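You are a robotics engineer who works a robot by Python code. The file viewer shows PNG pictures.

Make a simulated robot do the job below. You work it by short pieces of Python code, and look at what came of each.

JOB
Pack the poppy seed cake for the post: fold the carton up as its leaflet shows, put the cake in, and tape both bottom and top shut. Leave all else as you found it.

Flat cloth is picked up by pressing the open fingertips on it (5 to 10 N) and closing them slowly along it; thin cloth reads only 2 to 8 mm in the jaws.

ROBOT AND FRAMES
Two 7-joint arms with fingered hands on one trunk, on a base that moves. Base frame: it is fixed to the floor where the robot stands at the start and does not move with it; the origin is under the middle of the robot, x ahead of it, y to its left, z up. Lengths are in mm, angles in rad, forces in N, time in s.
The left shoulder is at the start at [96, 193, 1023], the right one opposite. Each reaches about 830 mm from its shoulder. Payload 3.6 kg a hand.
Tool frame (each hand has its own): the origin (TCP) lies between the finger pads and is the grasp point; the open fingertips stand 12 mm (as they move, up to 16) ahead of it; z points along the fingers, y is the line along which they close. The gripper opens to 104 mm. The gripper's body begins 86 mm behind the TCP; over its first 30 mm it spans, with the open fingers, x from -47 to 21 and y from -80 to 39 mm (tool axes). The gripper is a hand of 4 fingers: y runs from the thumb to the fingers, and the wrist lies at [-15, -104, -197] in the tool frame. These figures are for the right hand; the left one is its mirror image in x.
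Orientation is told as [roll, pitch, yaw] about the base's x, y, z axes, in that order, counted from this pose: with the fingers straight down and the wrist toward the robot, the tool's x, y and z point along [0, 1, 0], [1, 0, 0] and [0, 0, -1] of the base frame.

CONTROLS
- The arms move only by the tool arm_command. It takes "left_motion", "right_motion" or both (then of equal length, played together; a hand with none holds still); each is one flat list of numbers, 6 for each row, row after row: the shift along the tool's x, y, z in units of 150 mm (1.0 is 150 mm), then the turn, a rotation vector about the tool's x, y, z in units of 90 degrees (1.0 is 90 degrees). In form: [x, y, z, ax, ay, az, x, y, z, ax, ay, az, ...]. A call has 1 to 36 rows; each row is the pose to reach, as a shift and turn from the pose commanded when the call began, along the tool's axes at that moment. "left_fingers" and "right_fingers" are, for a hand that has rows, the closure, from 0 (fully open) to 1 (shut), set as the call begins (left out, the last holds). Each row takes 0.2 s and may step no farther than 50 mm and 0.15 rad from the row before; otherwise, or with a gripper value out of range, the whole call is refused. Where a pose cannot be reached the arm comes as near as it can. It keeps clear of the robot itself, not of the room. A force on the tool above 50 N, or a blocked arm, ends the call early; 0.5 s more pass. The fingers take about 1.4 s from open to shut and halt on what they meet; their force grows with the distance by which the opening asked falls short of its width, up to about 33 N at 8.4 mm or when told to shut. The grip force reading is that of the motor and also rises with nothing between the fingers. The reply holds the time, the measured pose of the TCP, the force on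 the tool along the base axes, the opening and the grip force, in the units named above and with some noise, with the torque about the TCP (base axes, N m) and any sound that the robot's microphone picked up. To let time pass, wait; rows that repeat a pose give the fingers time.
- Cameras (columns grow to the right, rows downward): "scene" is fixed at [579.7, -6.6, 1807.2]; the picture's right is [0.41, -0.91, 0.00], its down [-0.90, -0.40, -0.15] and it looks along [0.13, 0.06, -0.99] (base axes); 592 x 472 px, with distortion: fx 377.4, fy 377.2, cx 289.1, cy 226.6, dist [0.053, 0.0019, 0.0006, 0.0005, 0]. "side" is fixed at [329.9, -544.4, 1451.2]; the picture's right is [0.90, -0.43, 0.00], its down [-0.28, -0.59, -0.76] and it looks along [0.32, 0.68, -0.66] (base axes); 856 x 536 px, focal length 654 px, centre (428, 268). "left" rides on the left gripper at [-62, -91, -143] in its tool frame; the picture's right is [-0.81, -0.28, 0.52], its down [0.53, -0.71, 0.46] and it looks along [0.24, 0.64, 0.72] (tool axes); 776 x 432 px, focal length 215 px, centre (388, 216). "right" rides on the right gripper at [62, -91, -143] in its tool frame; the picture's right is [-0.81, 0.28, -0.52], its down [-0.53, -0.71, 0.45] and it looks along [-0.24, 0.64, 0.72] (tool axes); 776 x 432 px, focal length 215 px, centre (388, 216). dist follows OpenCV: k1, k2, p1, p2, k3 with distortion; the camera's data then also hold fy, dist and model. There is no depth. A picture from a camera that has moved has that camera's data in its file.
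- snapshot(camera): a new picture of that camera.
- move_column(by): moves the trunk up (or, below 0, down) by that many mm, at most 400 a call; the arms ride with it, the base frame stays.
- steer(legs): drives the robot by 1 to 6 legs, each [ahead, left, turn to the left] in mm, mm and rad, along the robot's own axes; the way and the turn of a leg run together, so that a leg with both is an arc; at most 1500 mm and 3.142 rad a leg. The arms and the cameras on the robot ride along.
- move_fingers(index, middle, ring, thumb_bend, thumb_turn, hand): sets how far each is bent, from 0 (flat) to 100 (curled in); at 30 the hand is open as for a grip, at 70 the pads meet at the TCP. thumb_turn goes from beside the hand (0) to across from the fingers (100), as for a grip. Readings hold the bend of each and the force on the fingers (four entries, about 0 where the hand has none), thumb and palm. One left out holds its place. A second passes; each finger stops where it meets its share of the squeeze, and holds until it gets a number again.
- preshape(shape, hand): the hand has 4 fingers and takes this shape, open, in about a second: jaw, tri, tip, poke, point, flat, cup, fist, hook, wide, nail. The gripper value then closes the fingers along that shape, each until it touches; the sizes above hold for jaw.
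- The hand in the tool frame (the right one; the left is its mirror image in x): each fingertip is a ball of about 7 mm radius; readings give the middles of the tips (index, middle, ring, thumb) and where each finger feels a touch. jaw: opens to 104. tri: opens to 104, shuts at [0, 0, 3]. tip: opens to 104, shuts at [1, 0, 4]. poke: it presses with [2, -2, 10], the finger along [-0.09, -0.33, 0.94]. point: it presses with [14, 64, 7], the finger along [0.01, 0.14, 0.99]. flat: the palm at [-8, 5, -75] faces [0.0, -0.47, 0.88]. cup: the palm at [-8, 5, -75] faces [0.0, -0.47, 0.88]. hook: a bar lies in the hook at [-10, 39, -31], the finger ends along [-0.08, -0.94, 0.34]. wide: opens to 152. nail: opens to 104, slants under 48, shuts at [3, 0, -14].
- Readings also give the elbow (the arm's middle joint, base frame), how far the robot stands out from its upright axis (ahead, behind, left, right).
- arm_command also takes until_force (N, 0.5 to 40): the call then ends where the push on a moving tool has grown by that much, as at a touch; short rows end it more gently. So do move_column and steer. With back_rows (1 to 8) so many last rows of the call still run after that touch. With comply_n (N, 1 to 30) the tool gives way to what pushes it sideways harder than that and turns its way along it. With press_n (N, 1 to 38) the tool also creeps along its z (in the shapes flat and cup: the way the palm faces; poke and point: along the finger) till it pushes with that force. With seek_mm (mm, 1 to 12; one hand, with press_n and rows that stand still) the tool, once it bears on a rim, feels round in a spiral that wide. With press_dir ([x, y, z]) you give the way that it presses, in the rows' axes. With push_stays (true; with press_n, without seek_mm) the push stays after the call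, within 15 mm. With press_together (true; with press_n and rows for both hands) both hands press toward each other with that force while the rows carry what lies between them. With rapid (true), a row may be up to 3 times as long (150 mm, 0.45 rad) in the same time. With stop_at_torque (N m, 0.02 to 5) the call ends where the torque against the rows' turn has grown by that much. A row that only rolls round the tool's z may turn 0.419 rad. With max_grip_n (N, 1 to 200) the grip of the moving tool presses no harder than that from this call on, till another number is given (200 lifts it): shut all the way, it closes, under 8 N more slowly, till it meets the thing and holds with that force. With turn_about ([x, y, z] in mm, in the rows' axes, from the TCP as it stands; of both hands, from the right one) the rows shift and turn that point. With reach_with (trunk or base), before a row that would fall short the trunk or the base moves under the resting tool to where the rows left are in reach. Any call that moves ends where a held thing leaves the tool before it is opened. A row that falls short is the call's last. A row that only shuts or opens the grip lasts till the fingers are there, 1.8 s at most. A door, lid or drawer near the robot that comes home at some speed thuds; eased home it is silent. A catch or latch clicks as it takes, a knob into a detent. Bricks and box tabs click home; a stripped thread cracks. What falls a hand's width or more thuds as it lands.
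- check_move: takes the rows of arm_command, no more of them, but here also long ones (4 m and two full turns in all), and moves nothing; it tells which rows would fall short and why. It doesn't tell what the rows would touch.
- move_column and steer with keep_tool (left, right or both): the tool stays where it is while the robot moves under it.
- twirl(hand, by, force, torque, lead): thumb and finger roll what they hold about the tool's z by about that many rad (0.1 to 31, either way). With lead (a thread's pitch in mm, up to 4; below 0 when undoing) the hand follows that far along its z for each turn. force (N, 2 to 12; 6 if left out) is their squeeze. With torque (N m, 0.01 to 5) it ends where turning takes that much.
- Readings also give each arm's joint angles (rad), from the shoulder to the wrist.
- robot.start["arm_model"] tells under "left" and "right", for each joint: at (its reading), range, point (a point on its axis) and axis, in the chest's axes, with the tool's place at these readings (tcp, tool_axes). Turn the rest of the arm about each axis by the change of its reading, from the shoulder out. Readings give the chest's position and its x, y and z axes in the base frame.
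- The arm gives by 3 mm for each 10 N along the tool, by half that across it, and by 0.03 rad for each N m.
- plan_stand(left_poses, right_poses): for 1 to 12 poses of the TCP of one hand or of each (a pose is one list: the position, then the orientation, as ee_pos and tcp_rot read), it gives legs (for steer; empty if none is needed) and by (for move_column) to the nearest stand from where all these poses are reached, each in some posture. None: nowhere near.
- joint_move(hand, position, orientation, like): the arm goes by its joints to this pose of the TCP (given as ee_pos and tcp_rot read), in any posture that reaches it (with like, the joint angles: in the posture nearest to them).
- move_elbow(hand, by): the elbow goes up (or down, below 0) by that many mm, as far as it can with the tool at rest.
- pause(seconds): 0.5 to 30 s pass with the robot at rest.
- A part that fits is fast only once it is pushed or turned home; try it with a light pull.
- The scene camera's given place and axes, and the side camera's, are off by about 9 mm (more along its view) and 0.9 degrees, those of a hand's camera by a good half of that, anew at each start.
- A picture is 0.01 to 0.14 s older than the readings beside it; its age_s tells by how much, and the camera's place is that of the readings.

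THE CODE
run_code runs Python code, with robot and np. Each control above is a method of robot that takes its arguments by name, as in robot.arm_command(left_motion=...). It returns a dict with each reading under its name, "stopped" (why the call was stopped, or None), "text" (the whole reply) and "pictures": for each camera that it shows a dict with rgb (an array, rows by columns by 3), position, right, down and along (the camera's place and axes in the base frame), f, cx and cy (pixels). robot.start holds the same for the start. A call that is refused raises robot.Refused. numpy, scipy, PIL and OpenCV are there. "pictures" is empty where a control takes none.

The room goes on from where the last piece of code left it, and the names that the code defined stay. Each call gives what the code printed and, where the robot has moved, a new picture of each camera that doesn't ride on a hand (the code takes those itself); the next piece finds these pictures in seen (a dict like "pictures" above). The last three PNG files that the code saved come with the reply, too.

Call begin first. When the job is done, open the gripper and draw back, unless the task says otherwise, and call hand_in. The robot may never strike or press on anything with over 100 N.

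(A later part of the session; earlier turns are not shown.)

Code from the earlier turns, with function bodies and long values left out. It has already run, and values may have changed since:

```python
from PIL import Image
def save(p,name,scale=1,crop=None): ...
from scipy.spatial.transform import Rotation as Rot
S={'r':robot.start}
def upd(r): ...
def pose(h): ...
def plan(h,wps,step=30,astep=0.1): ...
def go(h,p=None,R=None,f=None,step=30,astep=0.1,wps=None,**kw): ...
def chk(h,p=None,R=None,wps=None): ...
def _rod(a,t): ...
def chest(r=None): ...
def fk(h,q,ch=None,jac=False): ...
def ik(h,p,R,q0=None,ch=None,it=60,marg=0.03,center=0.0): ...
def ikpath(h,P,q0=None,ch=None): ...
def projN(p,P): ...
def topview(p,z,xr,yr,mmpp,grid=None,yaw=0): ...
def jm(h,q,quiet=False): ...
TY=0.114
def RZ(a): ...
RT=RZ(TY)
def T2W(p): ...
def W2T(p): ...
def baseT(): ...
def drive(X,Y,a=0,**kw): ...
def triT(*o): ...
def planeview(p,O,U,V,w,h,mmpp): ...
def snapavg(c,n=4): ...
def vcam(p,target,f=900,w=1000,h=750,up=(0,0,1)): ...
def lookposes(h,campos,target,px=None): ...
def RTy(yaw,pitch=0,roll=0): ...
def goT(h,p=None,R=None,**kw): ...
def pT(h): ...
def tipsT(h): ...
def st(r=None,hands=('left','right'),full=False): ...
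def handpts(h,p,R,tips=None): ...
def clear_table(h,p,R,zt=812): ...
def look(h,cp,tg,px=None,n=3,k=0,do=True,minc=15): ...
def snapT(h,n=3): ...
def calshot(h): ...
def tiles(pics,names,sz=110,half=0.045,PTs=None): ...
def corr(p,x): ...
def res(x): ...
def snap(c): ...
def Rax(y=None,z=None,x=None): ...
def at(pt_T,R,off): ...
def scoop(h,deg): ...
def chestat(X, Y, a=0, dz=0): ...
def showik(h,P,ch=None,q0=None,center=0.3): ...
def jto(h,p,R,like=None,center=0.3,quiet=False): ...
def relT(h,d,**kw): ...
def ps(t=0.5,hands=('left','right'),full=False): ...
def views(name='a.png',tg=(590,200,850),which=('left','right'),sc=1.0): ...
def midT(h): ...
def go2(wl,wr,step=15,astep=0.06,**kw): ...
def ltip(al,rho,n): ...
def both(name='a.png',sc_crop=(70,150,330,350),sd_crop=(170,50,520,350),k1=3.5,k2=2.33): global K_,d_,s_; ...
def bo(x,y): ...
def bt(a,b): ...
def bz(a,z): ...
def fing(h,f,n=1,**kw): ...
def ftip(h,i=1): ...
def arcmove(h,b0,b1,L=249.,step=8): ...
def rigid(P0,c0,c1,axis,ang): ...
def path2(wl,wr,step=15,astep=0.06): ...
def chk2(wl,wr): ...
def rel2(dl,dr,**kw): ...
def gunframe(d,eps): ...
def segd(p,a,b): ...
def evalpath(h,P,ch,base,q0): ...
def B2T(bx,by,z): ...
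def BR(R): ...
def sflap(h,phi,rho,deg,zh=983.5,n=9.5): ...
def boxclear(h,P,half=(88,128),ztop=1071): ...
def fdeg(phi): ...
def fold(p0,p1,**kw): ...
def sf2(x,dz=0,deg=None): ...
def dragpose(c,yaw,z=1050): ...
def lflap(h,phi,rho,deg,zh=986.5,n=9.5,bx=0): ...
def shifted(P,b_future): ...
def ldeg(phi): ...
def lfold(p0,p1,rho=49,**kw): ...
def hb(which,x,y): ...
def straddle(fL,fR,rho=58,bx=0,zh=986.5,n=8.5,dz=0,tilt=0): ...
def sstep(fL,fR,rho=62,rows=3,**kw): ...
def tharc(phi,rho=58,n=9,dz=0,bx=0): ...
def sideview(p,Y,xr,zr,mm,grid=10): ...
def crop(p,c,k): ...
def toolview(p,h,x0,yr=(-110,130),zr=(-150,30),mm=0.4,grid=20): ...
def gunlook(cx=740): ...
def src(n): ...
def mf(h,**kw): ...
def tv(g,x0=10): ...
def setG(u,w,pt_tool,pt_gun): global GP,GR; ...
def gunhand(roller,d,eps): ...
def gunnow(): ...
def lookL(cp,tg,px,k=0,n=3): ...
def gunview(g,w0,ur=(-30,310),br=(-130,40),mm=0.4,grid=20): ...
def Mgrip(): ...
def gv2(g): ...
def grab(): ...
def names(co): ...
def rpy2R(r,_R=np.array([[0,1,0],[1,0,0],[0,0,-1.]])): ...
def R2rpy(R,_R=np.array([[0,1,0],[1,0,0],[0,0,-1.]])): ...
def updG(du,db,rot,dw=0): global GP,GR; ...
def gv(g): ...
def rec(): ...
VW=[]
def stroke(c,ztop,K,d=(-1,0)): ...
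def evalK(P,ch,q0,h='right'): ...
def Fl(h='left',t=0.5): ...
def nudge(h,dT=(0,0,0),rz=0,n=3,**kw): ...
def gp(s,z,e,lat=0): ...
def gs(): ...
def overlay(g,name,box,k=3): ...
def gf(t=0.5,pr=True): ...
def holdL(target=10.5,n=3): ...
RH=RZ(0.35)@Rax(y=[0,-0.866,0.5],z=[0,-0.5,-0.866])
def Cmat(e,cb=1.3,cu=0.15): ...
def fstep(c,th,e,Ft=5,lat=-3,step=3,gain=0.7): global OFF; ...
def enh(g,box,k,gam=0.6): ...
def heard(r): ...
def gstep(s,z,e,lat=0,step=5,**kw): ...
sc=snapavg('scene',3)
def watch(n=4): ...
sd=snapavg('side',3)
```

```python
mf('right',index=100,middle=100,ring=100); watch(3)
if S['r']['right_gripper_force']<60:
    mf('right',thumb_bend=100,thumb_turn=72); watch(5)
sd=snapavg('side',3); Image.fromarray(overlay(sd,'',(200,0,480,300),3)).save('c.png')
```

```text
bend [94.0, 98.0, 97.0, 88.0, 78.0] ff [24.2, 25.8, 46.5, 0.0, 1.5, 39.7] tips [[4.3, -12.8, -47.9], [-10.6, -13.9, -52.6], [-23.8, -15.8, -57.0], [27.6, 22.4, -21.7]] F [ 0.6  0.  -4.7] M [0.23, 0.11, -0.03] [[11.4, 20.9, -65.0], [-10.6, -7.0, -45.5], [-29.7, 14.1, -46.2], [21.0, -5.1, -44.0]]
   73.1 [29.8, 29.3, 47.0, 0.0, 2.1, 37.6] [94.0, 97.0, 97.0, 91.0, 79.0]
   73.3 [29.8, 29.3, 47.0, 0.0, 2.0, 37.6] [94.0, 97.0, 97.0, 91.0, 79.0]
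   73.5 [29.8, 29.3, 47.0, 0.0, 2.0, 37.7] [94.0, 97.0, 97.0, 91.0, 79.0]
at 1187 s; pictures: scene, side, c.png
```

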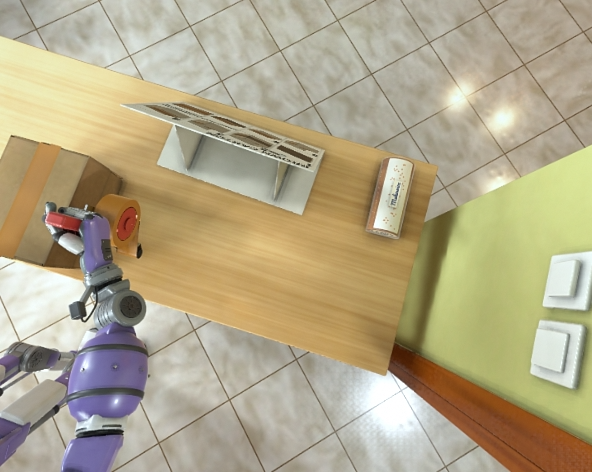

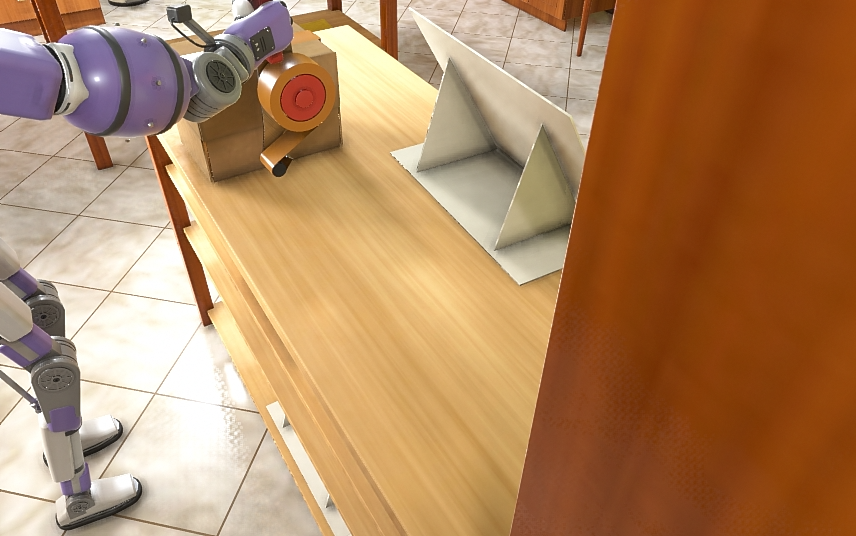

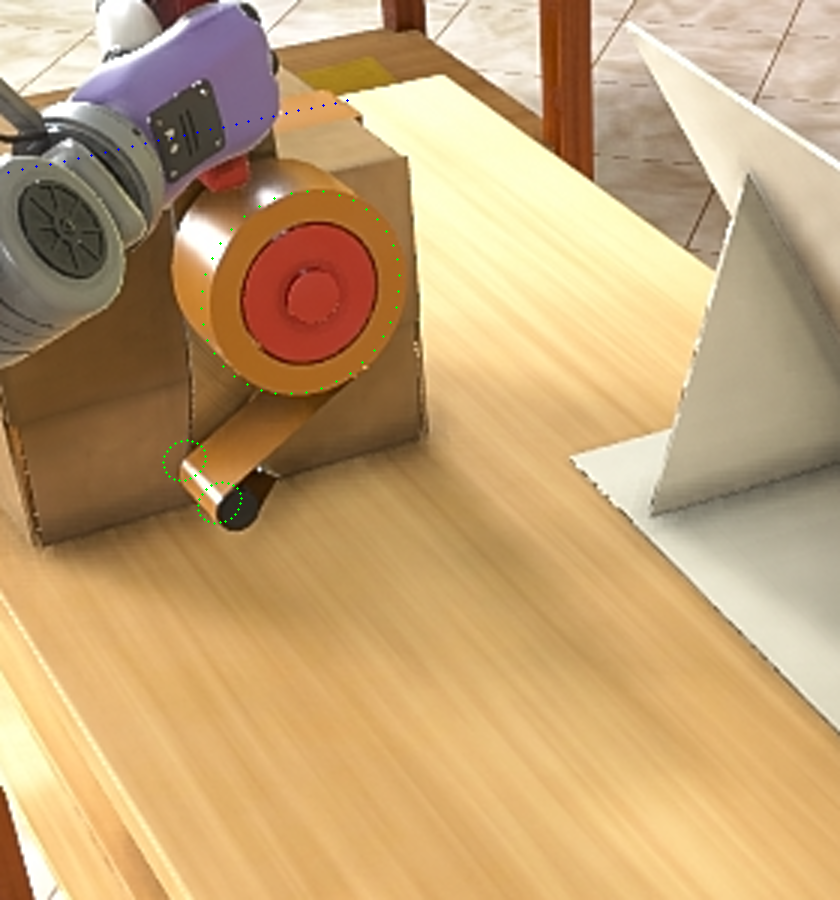

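```python
import linecache
ks=sorted([k for k in linecache.cache if str(k).startswith('code')],key=lambda s:int(''.join(c for c in s if c.isdigit()) or 0))
go('right',*gunhand([520,330,1050],[-1,0],90),astep=0.08,quiet=True)
go('right',*gunhand([450,400,1060],[-1,0],90),astep=0.08,quiet=True); watch(2)
drive(200,720,0); watch(1)
for cp in ([830,700,1050],[820,680,1100],[800,720,1000],[790,700,1120]):
  for px in ((560,160),(600,240),(520,330),(450,100)):
    o=[x for x in lookposes('left',T2W(cp),T2W([722,520,950]),px) if clear_table('left',x[1],x[2])>20]
    for x in o[:1]:
        pts=np.array([W2T(a) for a,_ in handpts('left',x[1],x[2])]); print(cp,px,round(x[0],2),W2T(x[1]).round(),x[3].round(2),'tips',pts[:4].round().tolist())
```

```text
71.7 [30.0, 28.4, 47.6, 0.0, 2.0, 35.2] [94.0, 97.0, 97.0, 91.0, 79.0]
   71.5 [30.1, 28.4, 47.6, 0.0, 2.0, 34.7] [94.0, 97.0, 97.0, 91.0, 79.0]
drive None [199.193 715.586   0.004]
   71.5 [30.0, 28.5, 47.7, 0.0, 2.0, 34.7] [94.0, 97.0, 97.0, 91.0, 79.0]
[820, 680, 1100] (520, 330) 2.61 [724. 653. 950.] [ 1.37 -0.22 -0.7   0.19  0.9  -1.51  1.43] tips [[738.0, 679.0, 901.0], [722.0, 687.0, 900.0], [710.0, 698.0, 903.0], [712.0, 619.0, 998.0]]
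[790, 700, 1120] (560, 160) 2.5 [ 653.  678. 1005.] [ 1.38 -0.09 -0.96  0.29  1.43 -1.83  1.09] tips [[661.0, 683.0, 948.0], [649.0, 696.0, 948.0], [642.0, 711.0, 950.0], [644.0, 664.0, 1063.0]]
[790, 700, 1120] (600, 240) 1.97 [732. 701. 949.] [ 1.37 -0.1  -0.9   0.27  1.11 -1.43  0.72] tips [[770.0, 705.0, 905.0], [762.0, 719.0, 900.0], [758.0, 736.0, 899.0], [693.0, 690.0, 992.0]]
[790, 700, 1120] (520, 330) 1.8 [792. 647. 948.] [ 1.22 -0.03 -0.8   0.5   1.16 -1.02  0.77] tips [[842.0, 645.0, 918.0], [835.0, 656.0, 906.0], [830.0, 671.0, 899.0], [742.0, 640.0, 979.0]]
[790, 700, 1120] (450, 100) 1.67 [ 823.  526. 1087.] [ 1.48 -0.29 -0.73  0.19  1.65 -1.09 -2.9 ] tips [[782.0, 492.0, 1064.0], [784.0, 481.0, 1078.0], [782.0, 475.0, 1094.0], [869.0, 561.0, 1102.0]]
at 1194 s; pictures: scene, side
```

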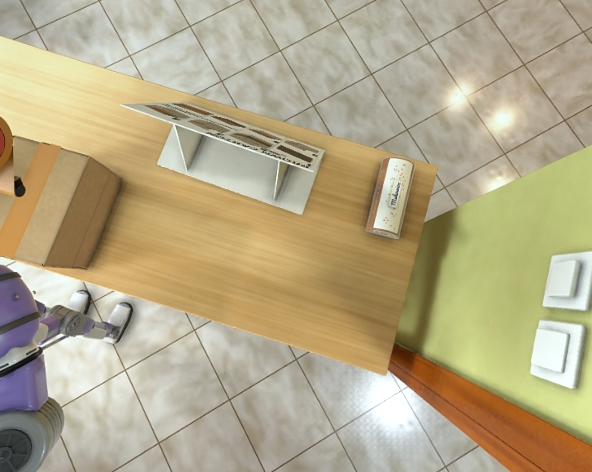

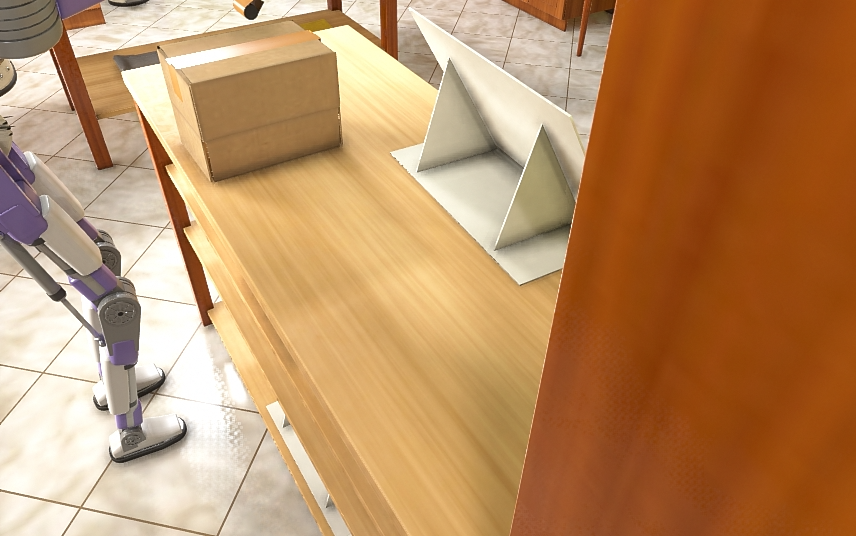

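```python
goT('left',[560,920,1080],RH,quiet=True)
drive(60,960,0)
def measure_views(roll=(480,870,950),angs=(0.5,-0.45,0)):
    global VW
    go('right',*gunhand(roll,[-1,0],90),astep=0.08,quiet=True)
    RL_=Rax(y=[1,0,0],z=[0,-1,-0.35])
    goT('left',[roll[0]+50,roll[1]+150,roll[2]+30],RL_,step=25,quiet=True)
    pw,Rw=pose('right'); cw=pw+Rw@np.array([-10,0,-61.]); VW=[]; ims=[]
    for ang in angs:
        Ra=RZ(ang); go('right',cw+Ra@(pw-cw),Ra@Rw,astep=0.08,quiet=True)
        g=grab(); ims.append(gunview(g,-29,ur=(-30,200),br=(-100,40),mm=0.3,grid=10))
    return ims
goT('left',[480,1130,1050],Rax(y=[1,0,0],z=[0,-1,-0.35]),quiet=True)
ims=measure_views(); watch(1)
Image.fromarray(np.vstack([np.hstack(ims[:2]),np.hstack([ims[2],ims[2]*0])])).save('a.png')
```

```text
drive None [ 60.693 954.693   0.006]
   62.0 [27.6, 27.1, 48.6, 0.0, 1.6, 18.9] [94.0, 96.0, 97.0, 91.0, 79.0]
at 1214 s; pictures: scene, side, a.png
```

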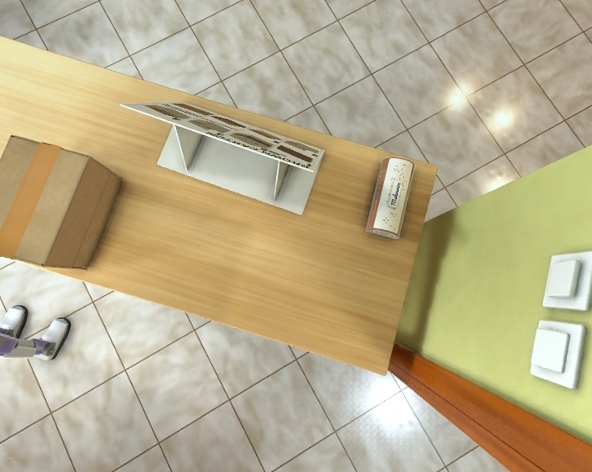

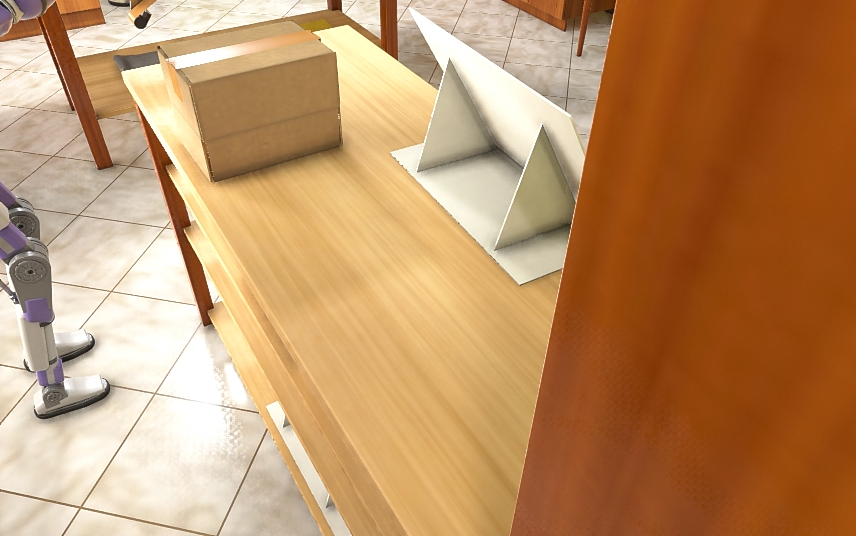

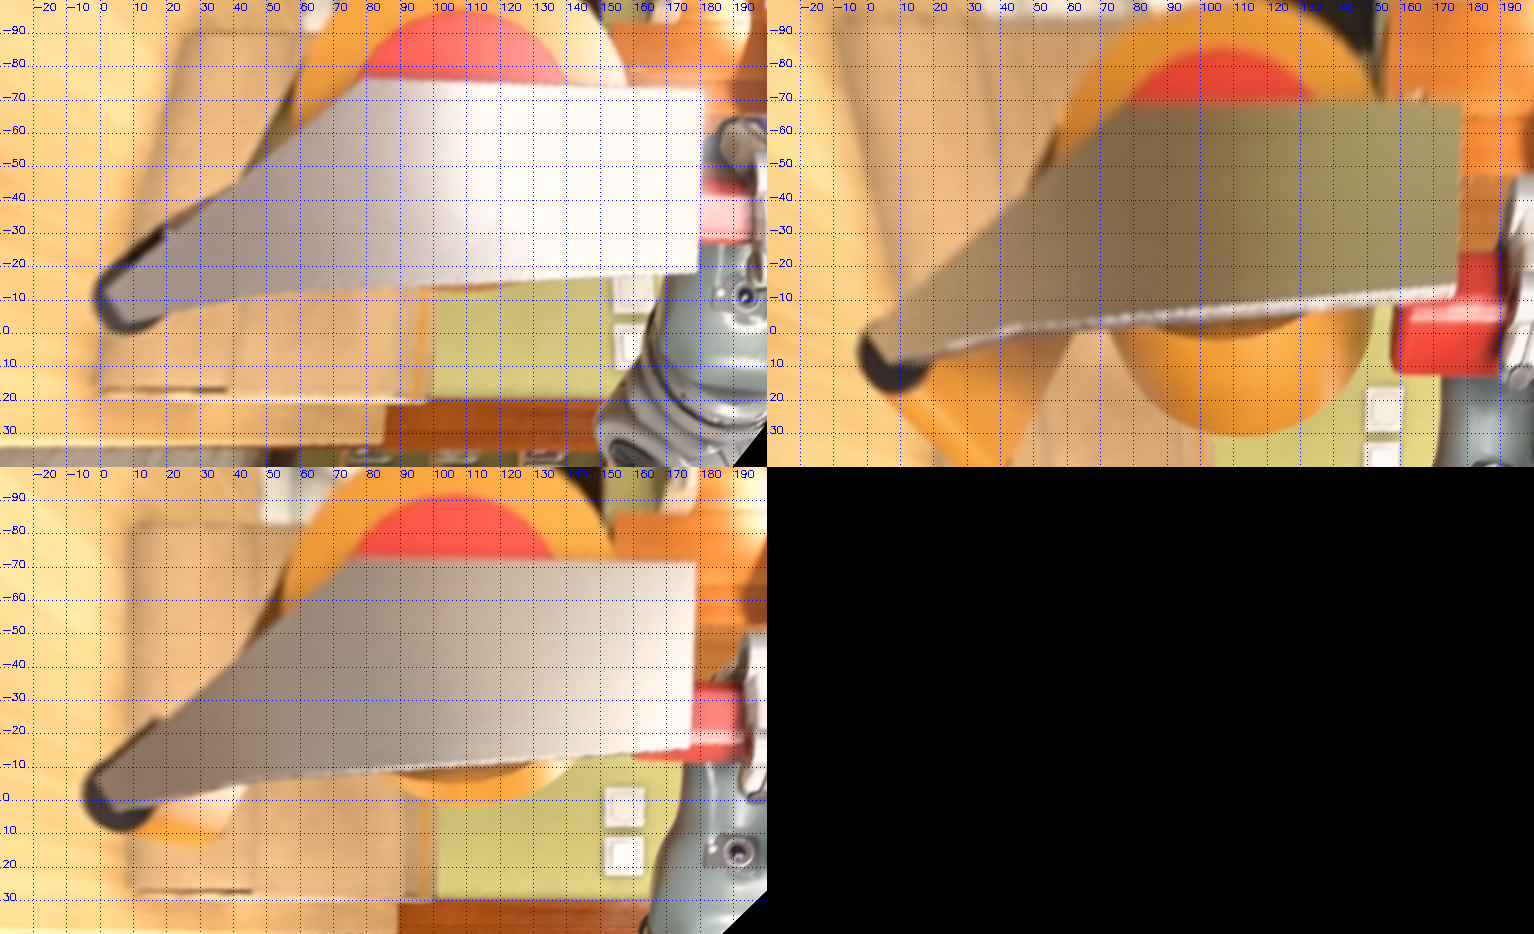

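```python
from scipy.optimize import least_squares
PLATE=np.array([[178.1,-73.3,-29],[178.8,-18.3,-29],[74.1,-73.4,-29],[-6,-2.1,-29],[1.4,7,-29.]])
def fitG(picks,apply=True):
    global GP,GR
    cams=[]
    for (g_,(p_,R_)) in VW: cams.append(GR.T@(R_.T@(np.array(g_['position'])-p_)-GP))
    def res_(x):
        Rr=Rot.from_rotvec(x[3:]).as_matrix(); Q=(PLATE-[200,-31,0])@Rr.T+[200,-31,0]+x[:3]; out=[]
        for c,pk in zip(cams,picks):
            for q,k in zip(Q,pk):
                if k is None: continue
                t=(-29-c[2])/(q[2]-c[2]); out+=list((c+t*(q-c))[:2]-k)
        return np.array(out)
    s=least_squares(res_,np.zeros(6),x_scale=[1,1,1,.01,.01,.01]); print('fit',s.x.round(3),'rms',np.sqrt((s.fun**2).mean()).round(2))
    Rr=Rot.from_rotvec(s.x[3:]).as_matrix(); o=Rr@np.array([-200,31,0.])+[200,-31,0]+s.x[:3]; print('roller shift',o.round(1))
    if apply: GP=GP+GR@o; GR=GR@Rr; print(GP.round(1),GR.round(3).tolist())
fitG([[(181.5,-73),(179,-18),(79,-77),(1.5,-12),(9,-4)],[(178,-69),(176.5,-15),(78.5,-69.5),(1,0.5),(8,8)],[(178.5,-71),(177,-15.5),(76,-73.5),(-2,-5.5),(5.5,3)]])
def gunlie(roller,yaw,dz=0):
    u=np.array([np.cos(yaw),np.sin(yaw),0]); w=np.array([0,0,1.]); b=np.cross(w,u); R=RT@np.array([u,b,w]).T@GR.T
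    return T2W([roller[0],roller[1],829+dz])-R@GP,R
PK=(616,815)
W=[gunlie(PK,np.pi,150),gunlie(PK,np.pi,40),gunlie(PK,np.pi,0)]
print([W2T(p).round() for p,R in W]); showik('right',W)
Pl=plan('right',W[:1],25,0.08)
for p,R in Pl[::3]: print(W2T(p).round(),W2T(p+R@GP).round())
print(chk('right',wps=W))
```

```text
fit [1.34  1.237 2.453 0.021 0.037 0.04 ] rms 1.05
roller shift [ 0.4 -6.8 10.5]
[-225.4  -42.4  -80.2] [[0.996, 0.081, 0.042], [0.071, -0.978, 0.194], [0.057, -0.19, -0.98]]
[array([384., 854., 918.]), array([384., 854., 808.]), array([384., 854., 768.])]
r err 0.0 0.0 q [ 1.17  0.99 -1.58  1.84 -1.14  0.73  1.91] elb [ 239.  517. 1205.] wr [ 418.  715. 1091.]
r err 0.0 0.0 q [ 0.84  0.81 -1.38  1.51 -1.17  0.76  1.66] elb [ 227.  556. 1129.] wr [418. 715. 981.]
r err 0.0 0.0 q [ 0.74  0.72 -1.29  1.34 -1.19  0.81  1.55] elb [ 220.  577. 1101.] wr [418. 715. 941.]
[ 509.  929. 1171.] [493. 847. 943.]
[ 494.  920. 1141.] [521. 808. 926.]
[ 479.  911. 1110.] [550. 778. 920.]
[ 464.  902. 1080.] [578. 758. 921.]
[ 449.  893. 1050.] [602. 748. 928.]
[ 434.  884. 1019.] [620. 749. 940.]
[419. 875. 989.] [630. 759. 953.]
[404. 866. 959.] [631. 778. 966.]
[389. 857. 928.] [621. 805. 977.]
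every row is in reach
right fingertips at the last pose, as now bent (base frame): [[286.0, 869.0, 812.0], [299.0, 870.0, 816.0], [314.0, 870.0, 821.0], [256.0, 903.0, 792.0]]
at 1214 s; pictures: scene, side
```

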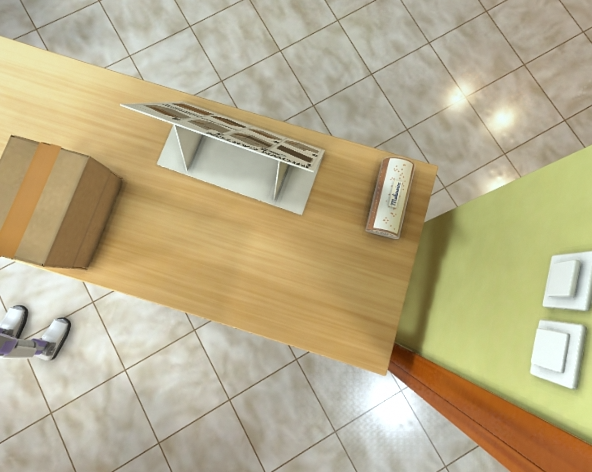

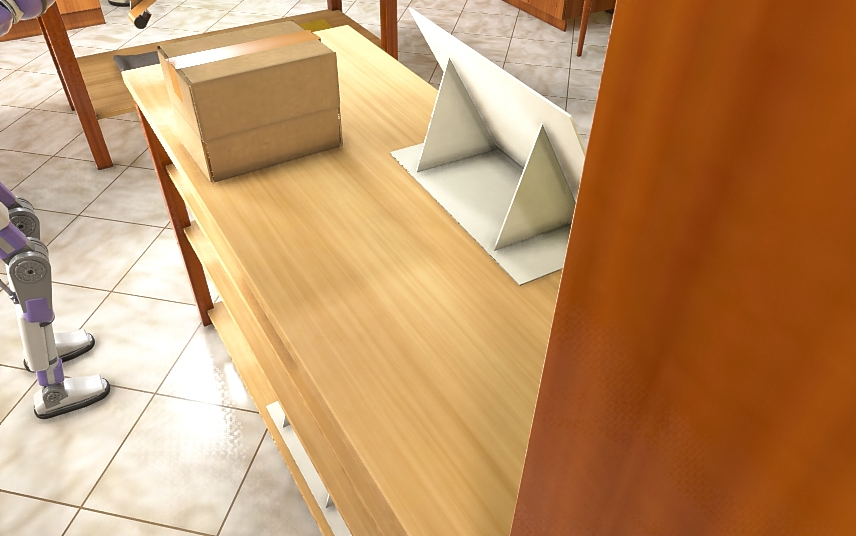

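```python
goT('left',[560,1120,900],Rax(y=[1,0,0],z=[0,-1,-0.35]),quiet=True)
go('right',*W[0],step=25,astep=0.08,quiet=True); go('right',*gunlie(PK,np.pi,25),step=15,quiet=True); Fl('right')
g=snapavg('left',3); save(g,'a.png')
O=T2W([640,815+60,880]); im=planeview(g,O,T2W([-1,0,0]),np.array([0,0,-1.]),330,130,0.3).copy()
im[int((880-800)/0.3),::3]=(0,0,255); im[int((880-825)/0.3),::3]=(0,0,255); im[::3,int((640-435)/0.3)]=(0,0,255); Image.fromarray(im).save('b.png')
im=topview(g,800,(380,700),(760,1000),0.4,20,TY); Image.fromarray(im).save('c.png')
```

```text
r [385.5 853.1 791.6] F [ 0.2 -0.4 -3.9] M [-0.08  0.49  0.04] [24.9, 27.8, 51.6, 0.0, 1.3, 19.5]
at 1224 s; pictures: scene, side, a.png, b.png, c.png
```

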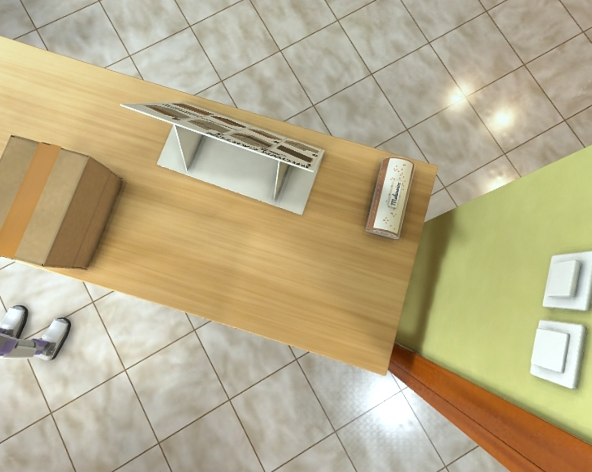

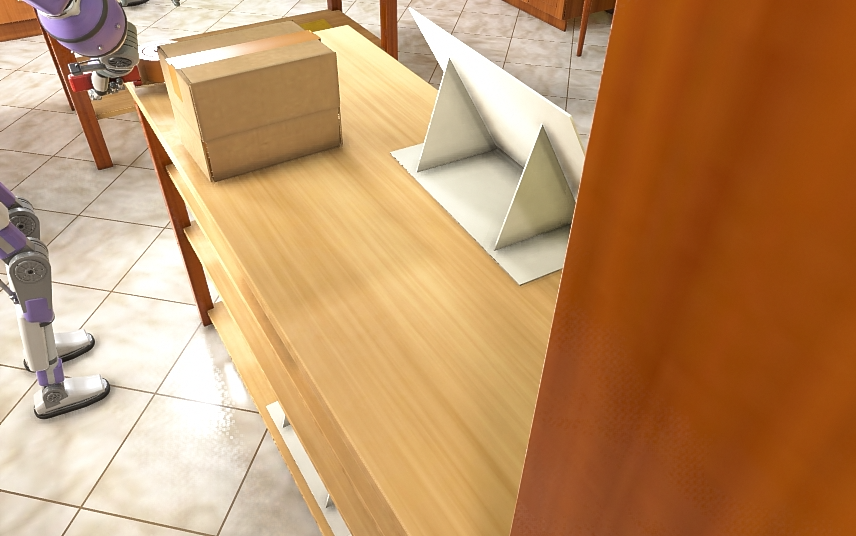

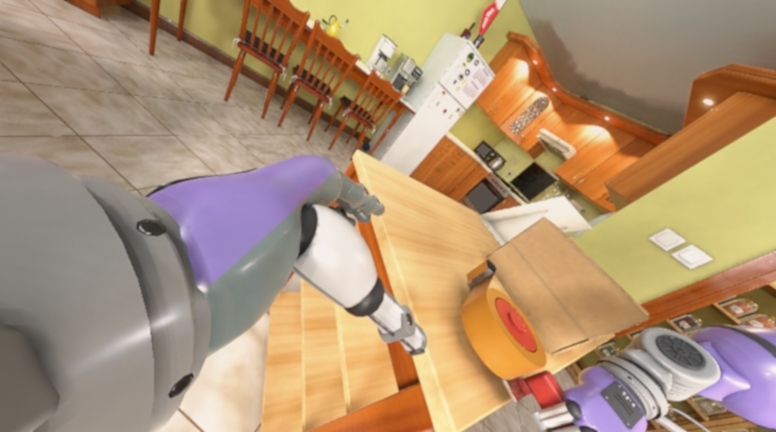

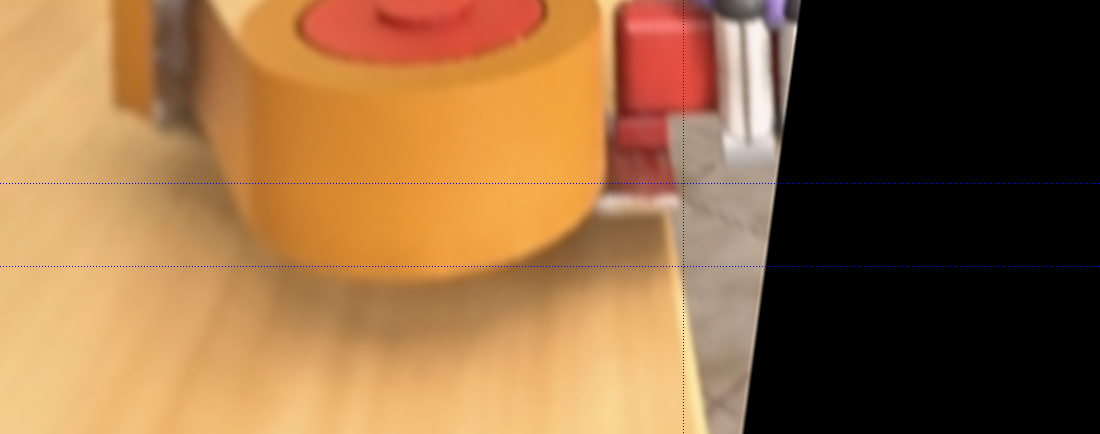

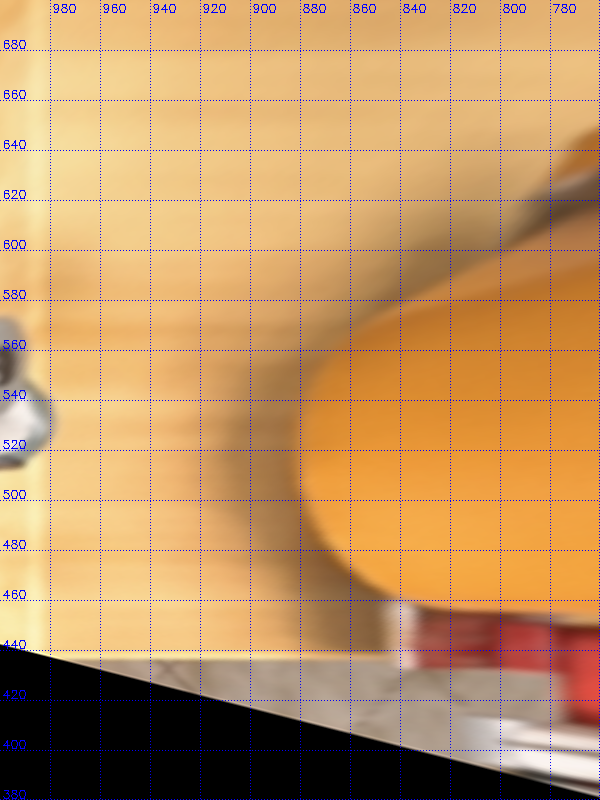

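```python
for dz in (14,9,6,4,2,0,-2,-4):
    go('right',*gunlie(PK,np.pi,dz),step=3,quiet=True); F=Fl('right')
    if F[2]>-1.0: break
g=snapavg('left',3); save(g,'a.png',3,(420,220,660,432))
```

```text
r [383.5 853.8 783.7] F [-0.3  0.1 -4.2] M [-0.06  0.46  0.  ] [25.0, 27.7, 51.6, 0.0, 1.2, 19.4]
r [382.8 853.7 777.7] F [-0.3 -0.  -4.2] M [-0.07  0.49 -0.03] [24.8, 27.8, 51.6, 0.0, 1.3, 19.6]
r [384.9 853.3 774.1] F [ 0.2 -0.1 -3.3] M [-0.12  0.27  0.02] [25.2, 27.8, 50.6, 0.0, 1.3, 19.8]
r [384.9 854.6 770.4] F [-0.2 -0.1 -2.2] M [-0.14  0.02  0.  ] [26.3, 28.2, 49.7, 0.0, 1.6, 20.2]
r [383.6 852.7 771.1] F [ 0.1  0.1 -1.7] M [-0.08 -0.    0.02] [25.8, 28.1, 50.3, 0.0, 1.7, 20.3]
r [383.4 852.8 769.7] F [-0.1  0.3  0.4] M [ 0.03 -0.2   0.01] [25.6, 27.5, 49.7, 0.0, 1.9, 21.1]
at 1232 s; pictures: scene, side, a.png
```

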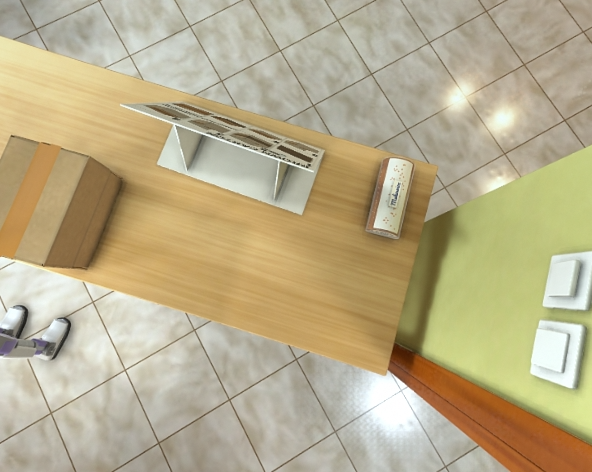

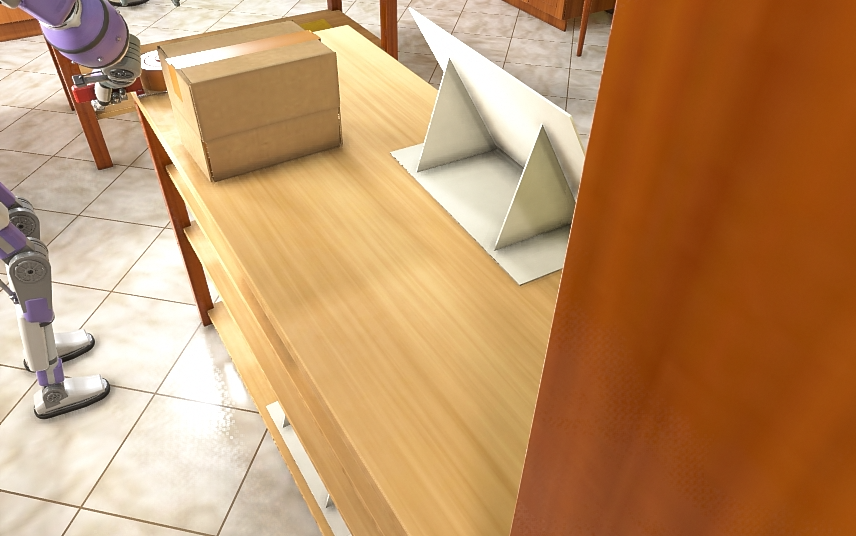

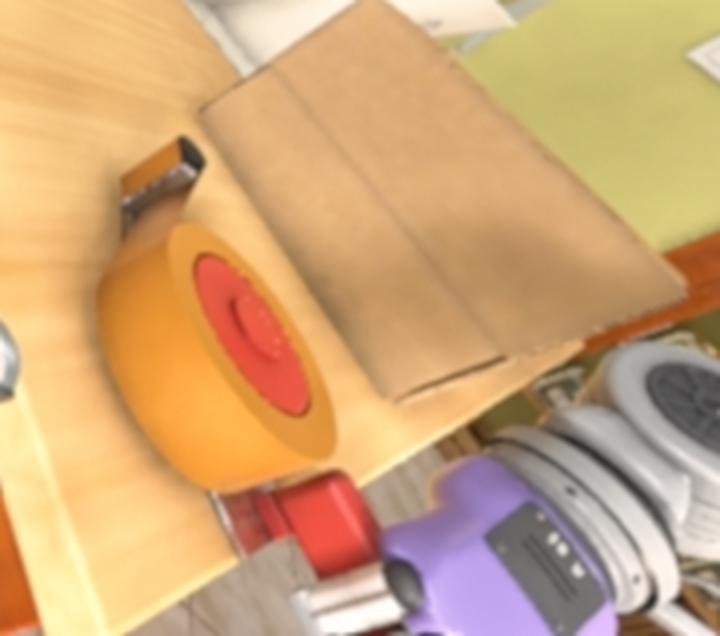

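```python
PARKPOSE=pose('right')
mf('right',thumb_bend=65,thumb_turn=72); mf('right',thumb_bend=30,thumb_turn=72)
for b_ in (92,88,80,62,35):
    mf('right',index=b_,middle=b_,ring=b_)
F=Fl('right')
g=snapavg('left',3); save(g,'a.png',3,(420,220,660,432))
if np.linalg.norm(F)<1.5:
    r=relT('right',[0,0,25],step=5,until_force=2,quiet=True); Fl('right')
    if not r['stopped']:
        relT('right',[0,0,110],step=15,quiet=True); upd(robot.preshape(shape='jaw',hand='right')); Fl('right')
        g=snapavg('right',3); save(g,'b.png'); Image.fromarray(topview(g,845,(280,680),(740,1000),0.5,20,TY)).save('c.png')
```

```text
bend [95.0, 96.0, 98.0, 35.0, 73.0] ff [21.6, 27.8, 50.5, 0.0, 0.1, 22.7] tips [[5.9, -13.9, -48.1], [-9.4, -13.6, -50.7], [-22.6, -15.3, -59.1], [38.5, -21.1, -1.4]] F [-0.5  0.8  1.9] M [0.13, -0.1, 0.01] [[10.4, 18.6, -58.7], [-9.5, -8.4, -45.4], [-28.8, 13.0, -44.9], None]
bend [95.0, 97.0, 98.0, 31.0, 70.0] ff [20.7, 25.7, 50.2, 0.0, 0.1, 24.9] tips [[5.0, -13.4, -48.7], [-8.6, -13.2, -52.5], [-22.6, -15.3, -59.1], [42.0, -59.7, -4.6]] F [-0.2  0.2  1.8] M [0.17, -0.07, 0.03] [[9.7, 18.8, -59.0], [-9.5, -7.7, -46.5], [-28.6, 13.1, -43.6], None]
bend [94.0, 93.0, 94.0, 33.0, 71.0] ff [10.0, 0.1, 9.3, 0.1, 0.0, 14.3] tips [[4.6, -14.7, -45.6], [-9.1, -16.3, -44.3], [-22.8, -18.9, -52.1], [42.0, -59.7, -4.6]] F [0.7 0.6 2.4] M [0.1, -0.05, 0.12] [[5.2, -7.0, -44.1], None, [-27.8, 11.8, -41.9], None]
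bend [88.0, 88.0, 88.0, 33.0, 71.0] ff [2.4, 0.0, 0.2, 0.0, 0.0, 5.6] tips [[4.4, -18.5, -34.0], [-8.8, -14.6, -33.8], [-22.1, -20.3, -38.3], [42.0, -59.7, -4.6]] F [-0.7  1.3  4.8] M [0.05, -0.1, -0.04] [[10.0, 17.3, -55.1], None, None, None]
bend [80.0, 80.0, 80.0, 33.0, 71.0] ff [1.0, 0.1, 0.0, 0.1, 0.1, 5.0] tips [[4.3, -13.1, -13.5], [-10.5, -10.0, -15.7], [-24.1, -13.5, -18.5], [42.0, -59.7, -4.6]] F [-1.4 -0.8  5. ] M [0.05, -0.11, -0.01] [[11.1, 20.0, -71.2], None, None, None]
bend [62.0, 62.0, 62.0, 34.0, 71.0] ff [0.2, 0.0, 0.0, 0.1, 0.1, 7.0] tips [[5.8, 16.6, 3.8], [-11.0, 17.3, 4.2], [-26.9, 17.3, -0.2], [41.4, -60.7, -5.4]] F [-1.2 -0.9  6.5] M [0.08, -0.22, 0.01] None
bend [35.0, 35.0, 35.0, 33.0, 71.0] ff [0.0, 0.0, 0.0, 0.1, 0.1, 6.6] tips [[6.8, 51.5, 3.8], [-11.1, 52.8, 4.1], [-27.9, 53.2, 0.8], [42.0, -60.2, -5.3]] F [-1.3 -0.9  6.4] M [0.07, -0.19, -0.04] None
r [383.9 854.4 769.6] F [-1.6 -0.8  7. ] M [ 0.06 -0.2  -0.02] [0.0, 0.0, 0.0, 0.1, 0.1, 6.6]
at 1240 s; pictures: scene, side, a.png
```

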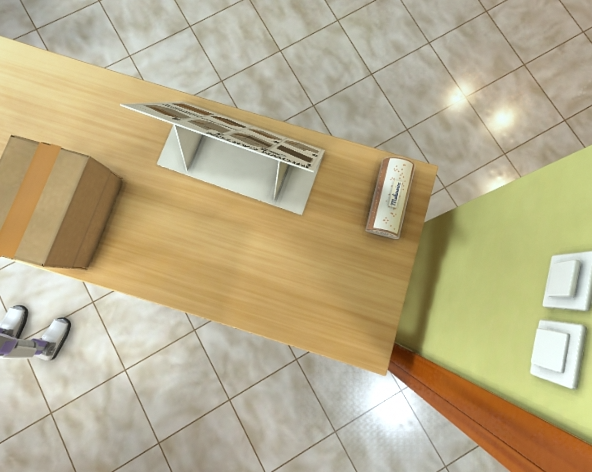

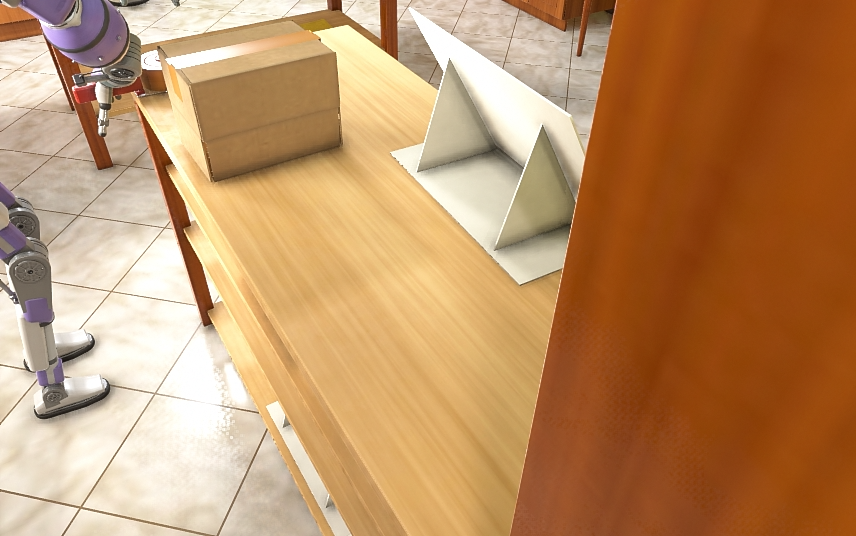

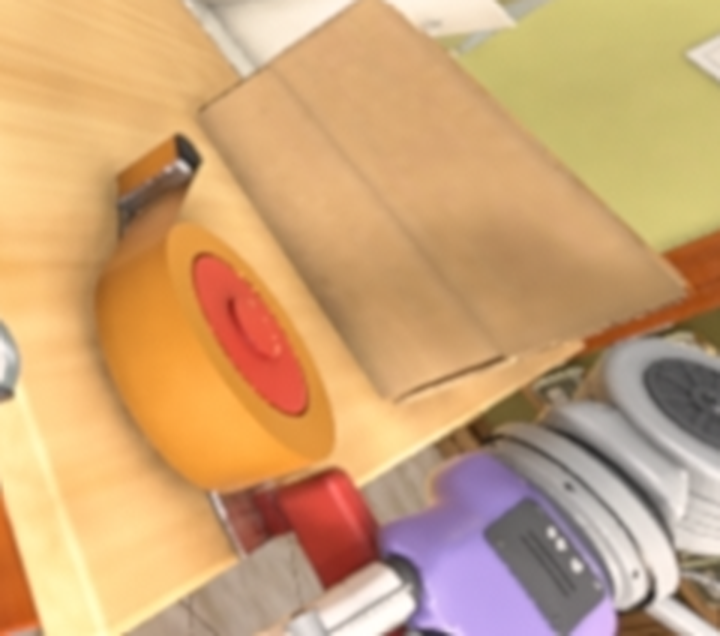

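```python
relT('right',[0,0,6],step=1.2,quiet=True); Fl('right')
relT('right',[0,0,22],step=5,quiet=True); F=Fl('right')
if np.linalg.norm(F)<1.5:
    relT('right',[0,0,110],step=15,quiet=True); upd(robot.preshape(shape='jaw',hand='right')); Fl('right')
    g=snapavg('right',3); save(g,'b.png'); Image.fromarray(topview(g,845,(280,680),(740,1000),0.5,20,TY)).save('c.png')
    g=snapavg('left',3); save(g,'a.png',3,(420,220,660,432))
```

```text
r [383.7 851.9 773.6] F [-0.4 -0.4 -0.2] M [ 0.    0.01 -0.01] [0.0, 0.0, 0.1, 0.0, 0.0, 0.0]
r [384.3 852.1 795.4] F [-0.3  0.1 -0.2] M [0.   0.01 0.  ] [0.1, 0.0, 0.0, 0.1, 0.1, 0.0]
r [384.2 853.7 904.9] F [ 0.3 -0.3 -0.2] M [-0.01  0.02  0.04] [0.0, 0.0, 0.0, 0.0, 0.0, 0.0]
at 1247 s; pictures: scene, side, b.png, c.png, a.png
```

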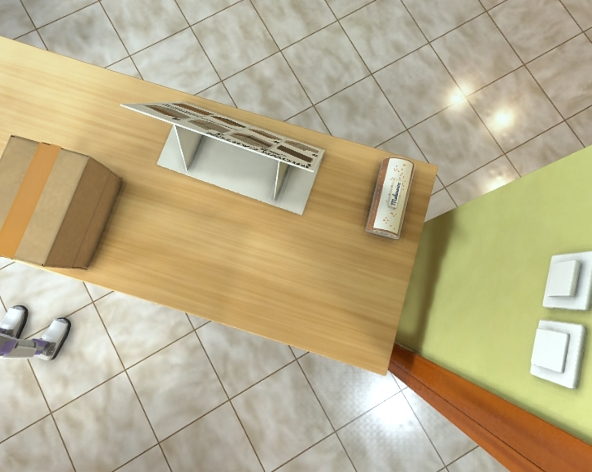

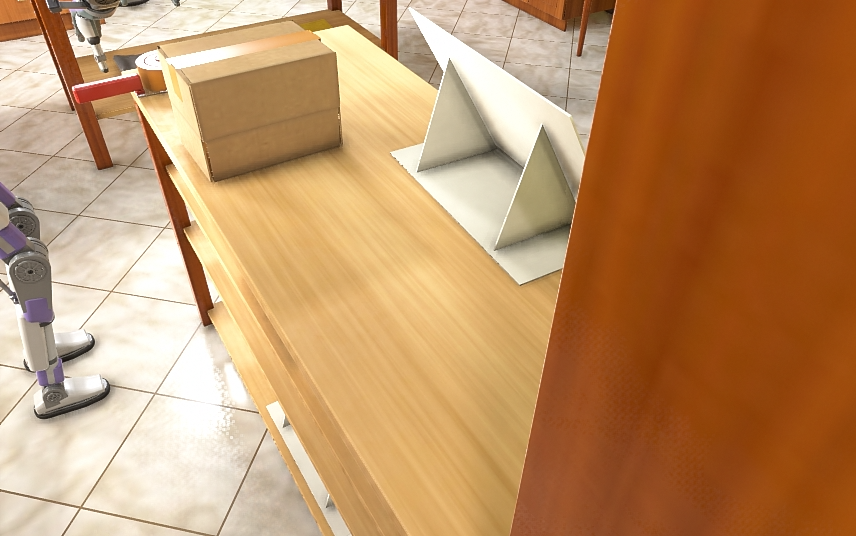

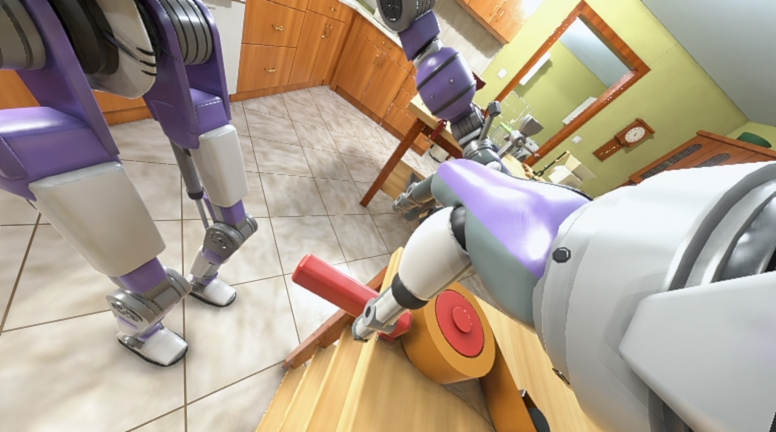

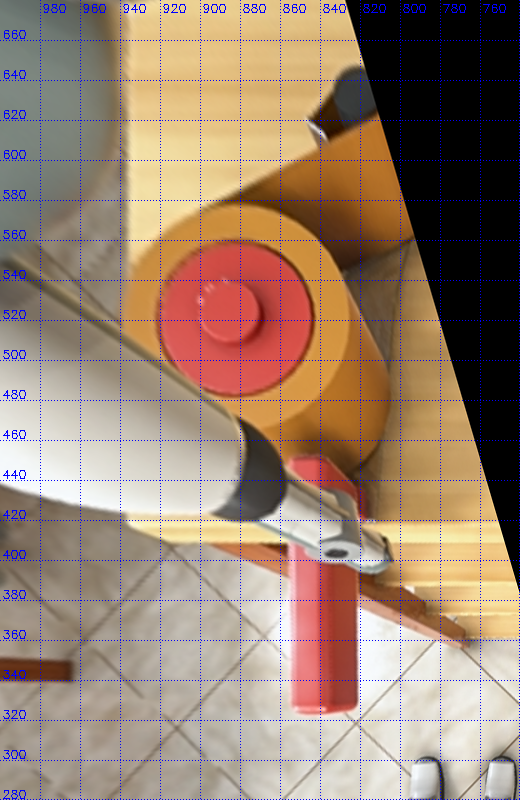

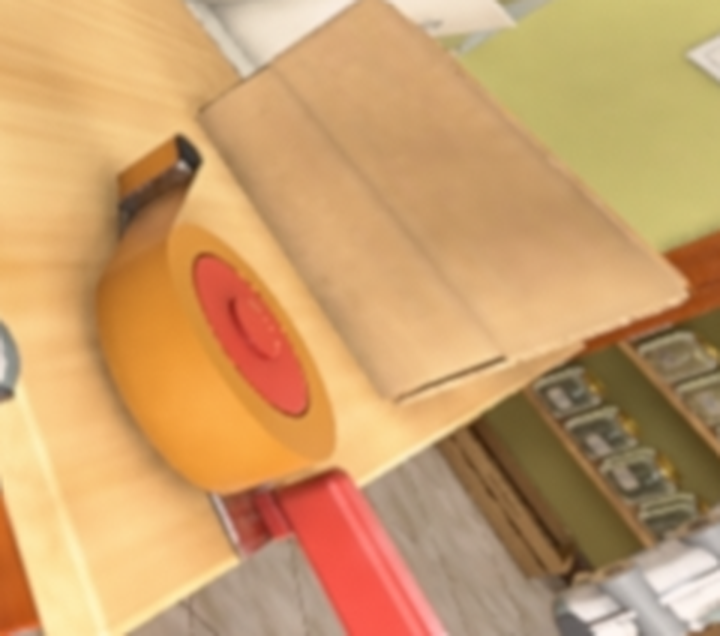

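```python
def HR(h,phi,yaw=0):
    a=np.radians(phi); return RZ(yaw)@Rax(y=[np.cos(a),0,np.sin(a)],z=[0,-1 if h=='left' else 1,0])
relT('right',[0,0,120],step=25,quiet=True); relT('left',[-40,0,170],step=25,quiet=True)
bb=baseT()
go2([(T2W([bb[0]+400,bb[1]+190,1090]),HR('left',-60))],[(T2W([bb[0]+400,bb[1]-170,1090]),HR('right',-60))],step=25,astep=0.1,fl=0.4,fr=0.4)
ps(full=True)
drive(60,470,0); drive(170,470,0)
sc=snapavg('scene',3); Image.fromarray(topview(sc,989,(420,780),(380,660),0.5,20,TY)).save('a.png')
```

```text
t 1255.6  baseT [ 60.52 954.91   0.01] trunk [-529.0, 7.0]
  L pT [ 472.5 1140.8 1086.5] rpyT [-1.484  0.857  0.043] F [-0.9 -0.4 -0.4] M [ 0.03  0.02 -0.03] gap 62.3 g 0.0 ff [0.1, 0.1, 0.1, 0.0, 0.0, 0.0]
  R pT [ 444.4  799.5 1075.5] rpyT [1.401 0.598 0.257] F [-0.6  0.8  0.3] M [-0.01  0.04  0.02] gap 62.0 g 0.1 ff [0.0, 0.1, 0.0, 0.0, 0.0, 0.0]
   right hand out of reach, approached as far as the arm can : row 23 (row 23: joint 3, 7 at its end (1 is at the shoulder); short by 6.0 mm and 0.105 rad)
   stops so far : 2
t 1256.1  baseT [ 60.52 954.91   0.01] trunk [-529.0, 7.0]
  L pT [ 472.7 1140.8 1086.5] rpyT [-1.482  0.857  0.045] F [-0.3 -0.1  0.4] M [-0.   -0.02  0.03] gap 62.3 g 0.0 ff [0.1, 0.0, 0.0, 0.1, 0.0, 0.0]
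     q [0.632, 1.302, -0.763, 1.876, 2.201, -0.688, 1.119] elbowT [ 132. 1443. 1225.] tips [[-5.8, 38.3, 3.7], [10.9, 38.0, 3.7], [28.5, 39.1, -0.1], [-0.3, -39.3, 2.5]] [46.0, 46.0, 46.0, 46.0, 100.0]
  R pT [ 444.5  799.7 1075.4] rpyT [1.401 0.598 0.257] F [ 0.3  0.1 -0.1] M [0.   0.01 0.02] gap 62.0 g 0.1 ff [0.1, 0.0, 0.0, 0.0, 0.1, 0.0]
     q [2.042, 1.127, -2.534, 1.792, 0.113, 0.646, 3.03] elbowT [ 218.  487. 1333.] tips [[6.6, 38.9, 4.6], [-10.8, 38.6, 3.6], [-28.0, 39.0, -0.3], [1.3, -38.5, 2.8]] [46.0, 46.0, 46.0, 46.0, 99.0]
   stops so far : 2
drive None [ 57.022 474.292  -0.007]
drive None [171.252 467.152  -0.001]
at 1263 s; pictures: scene, side, a.png
```

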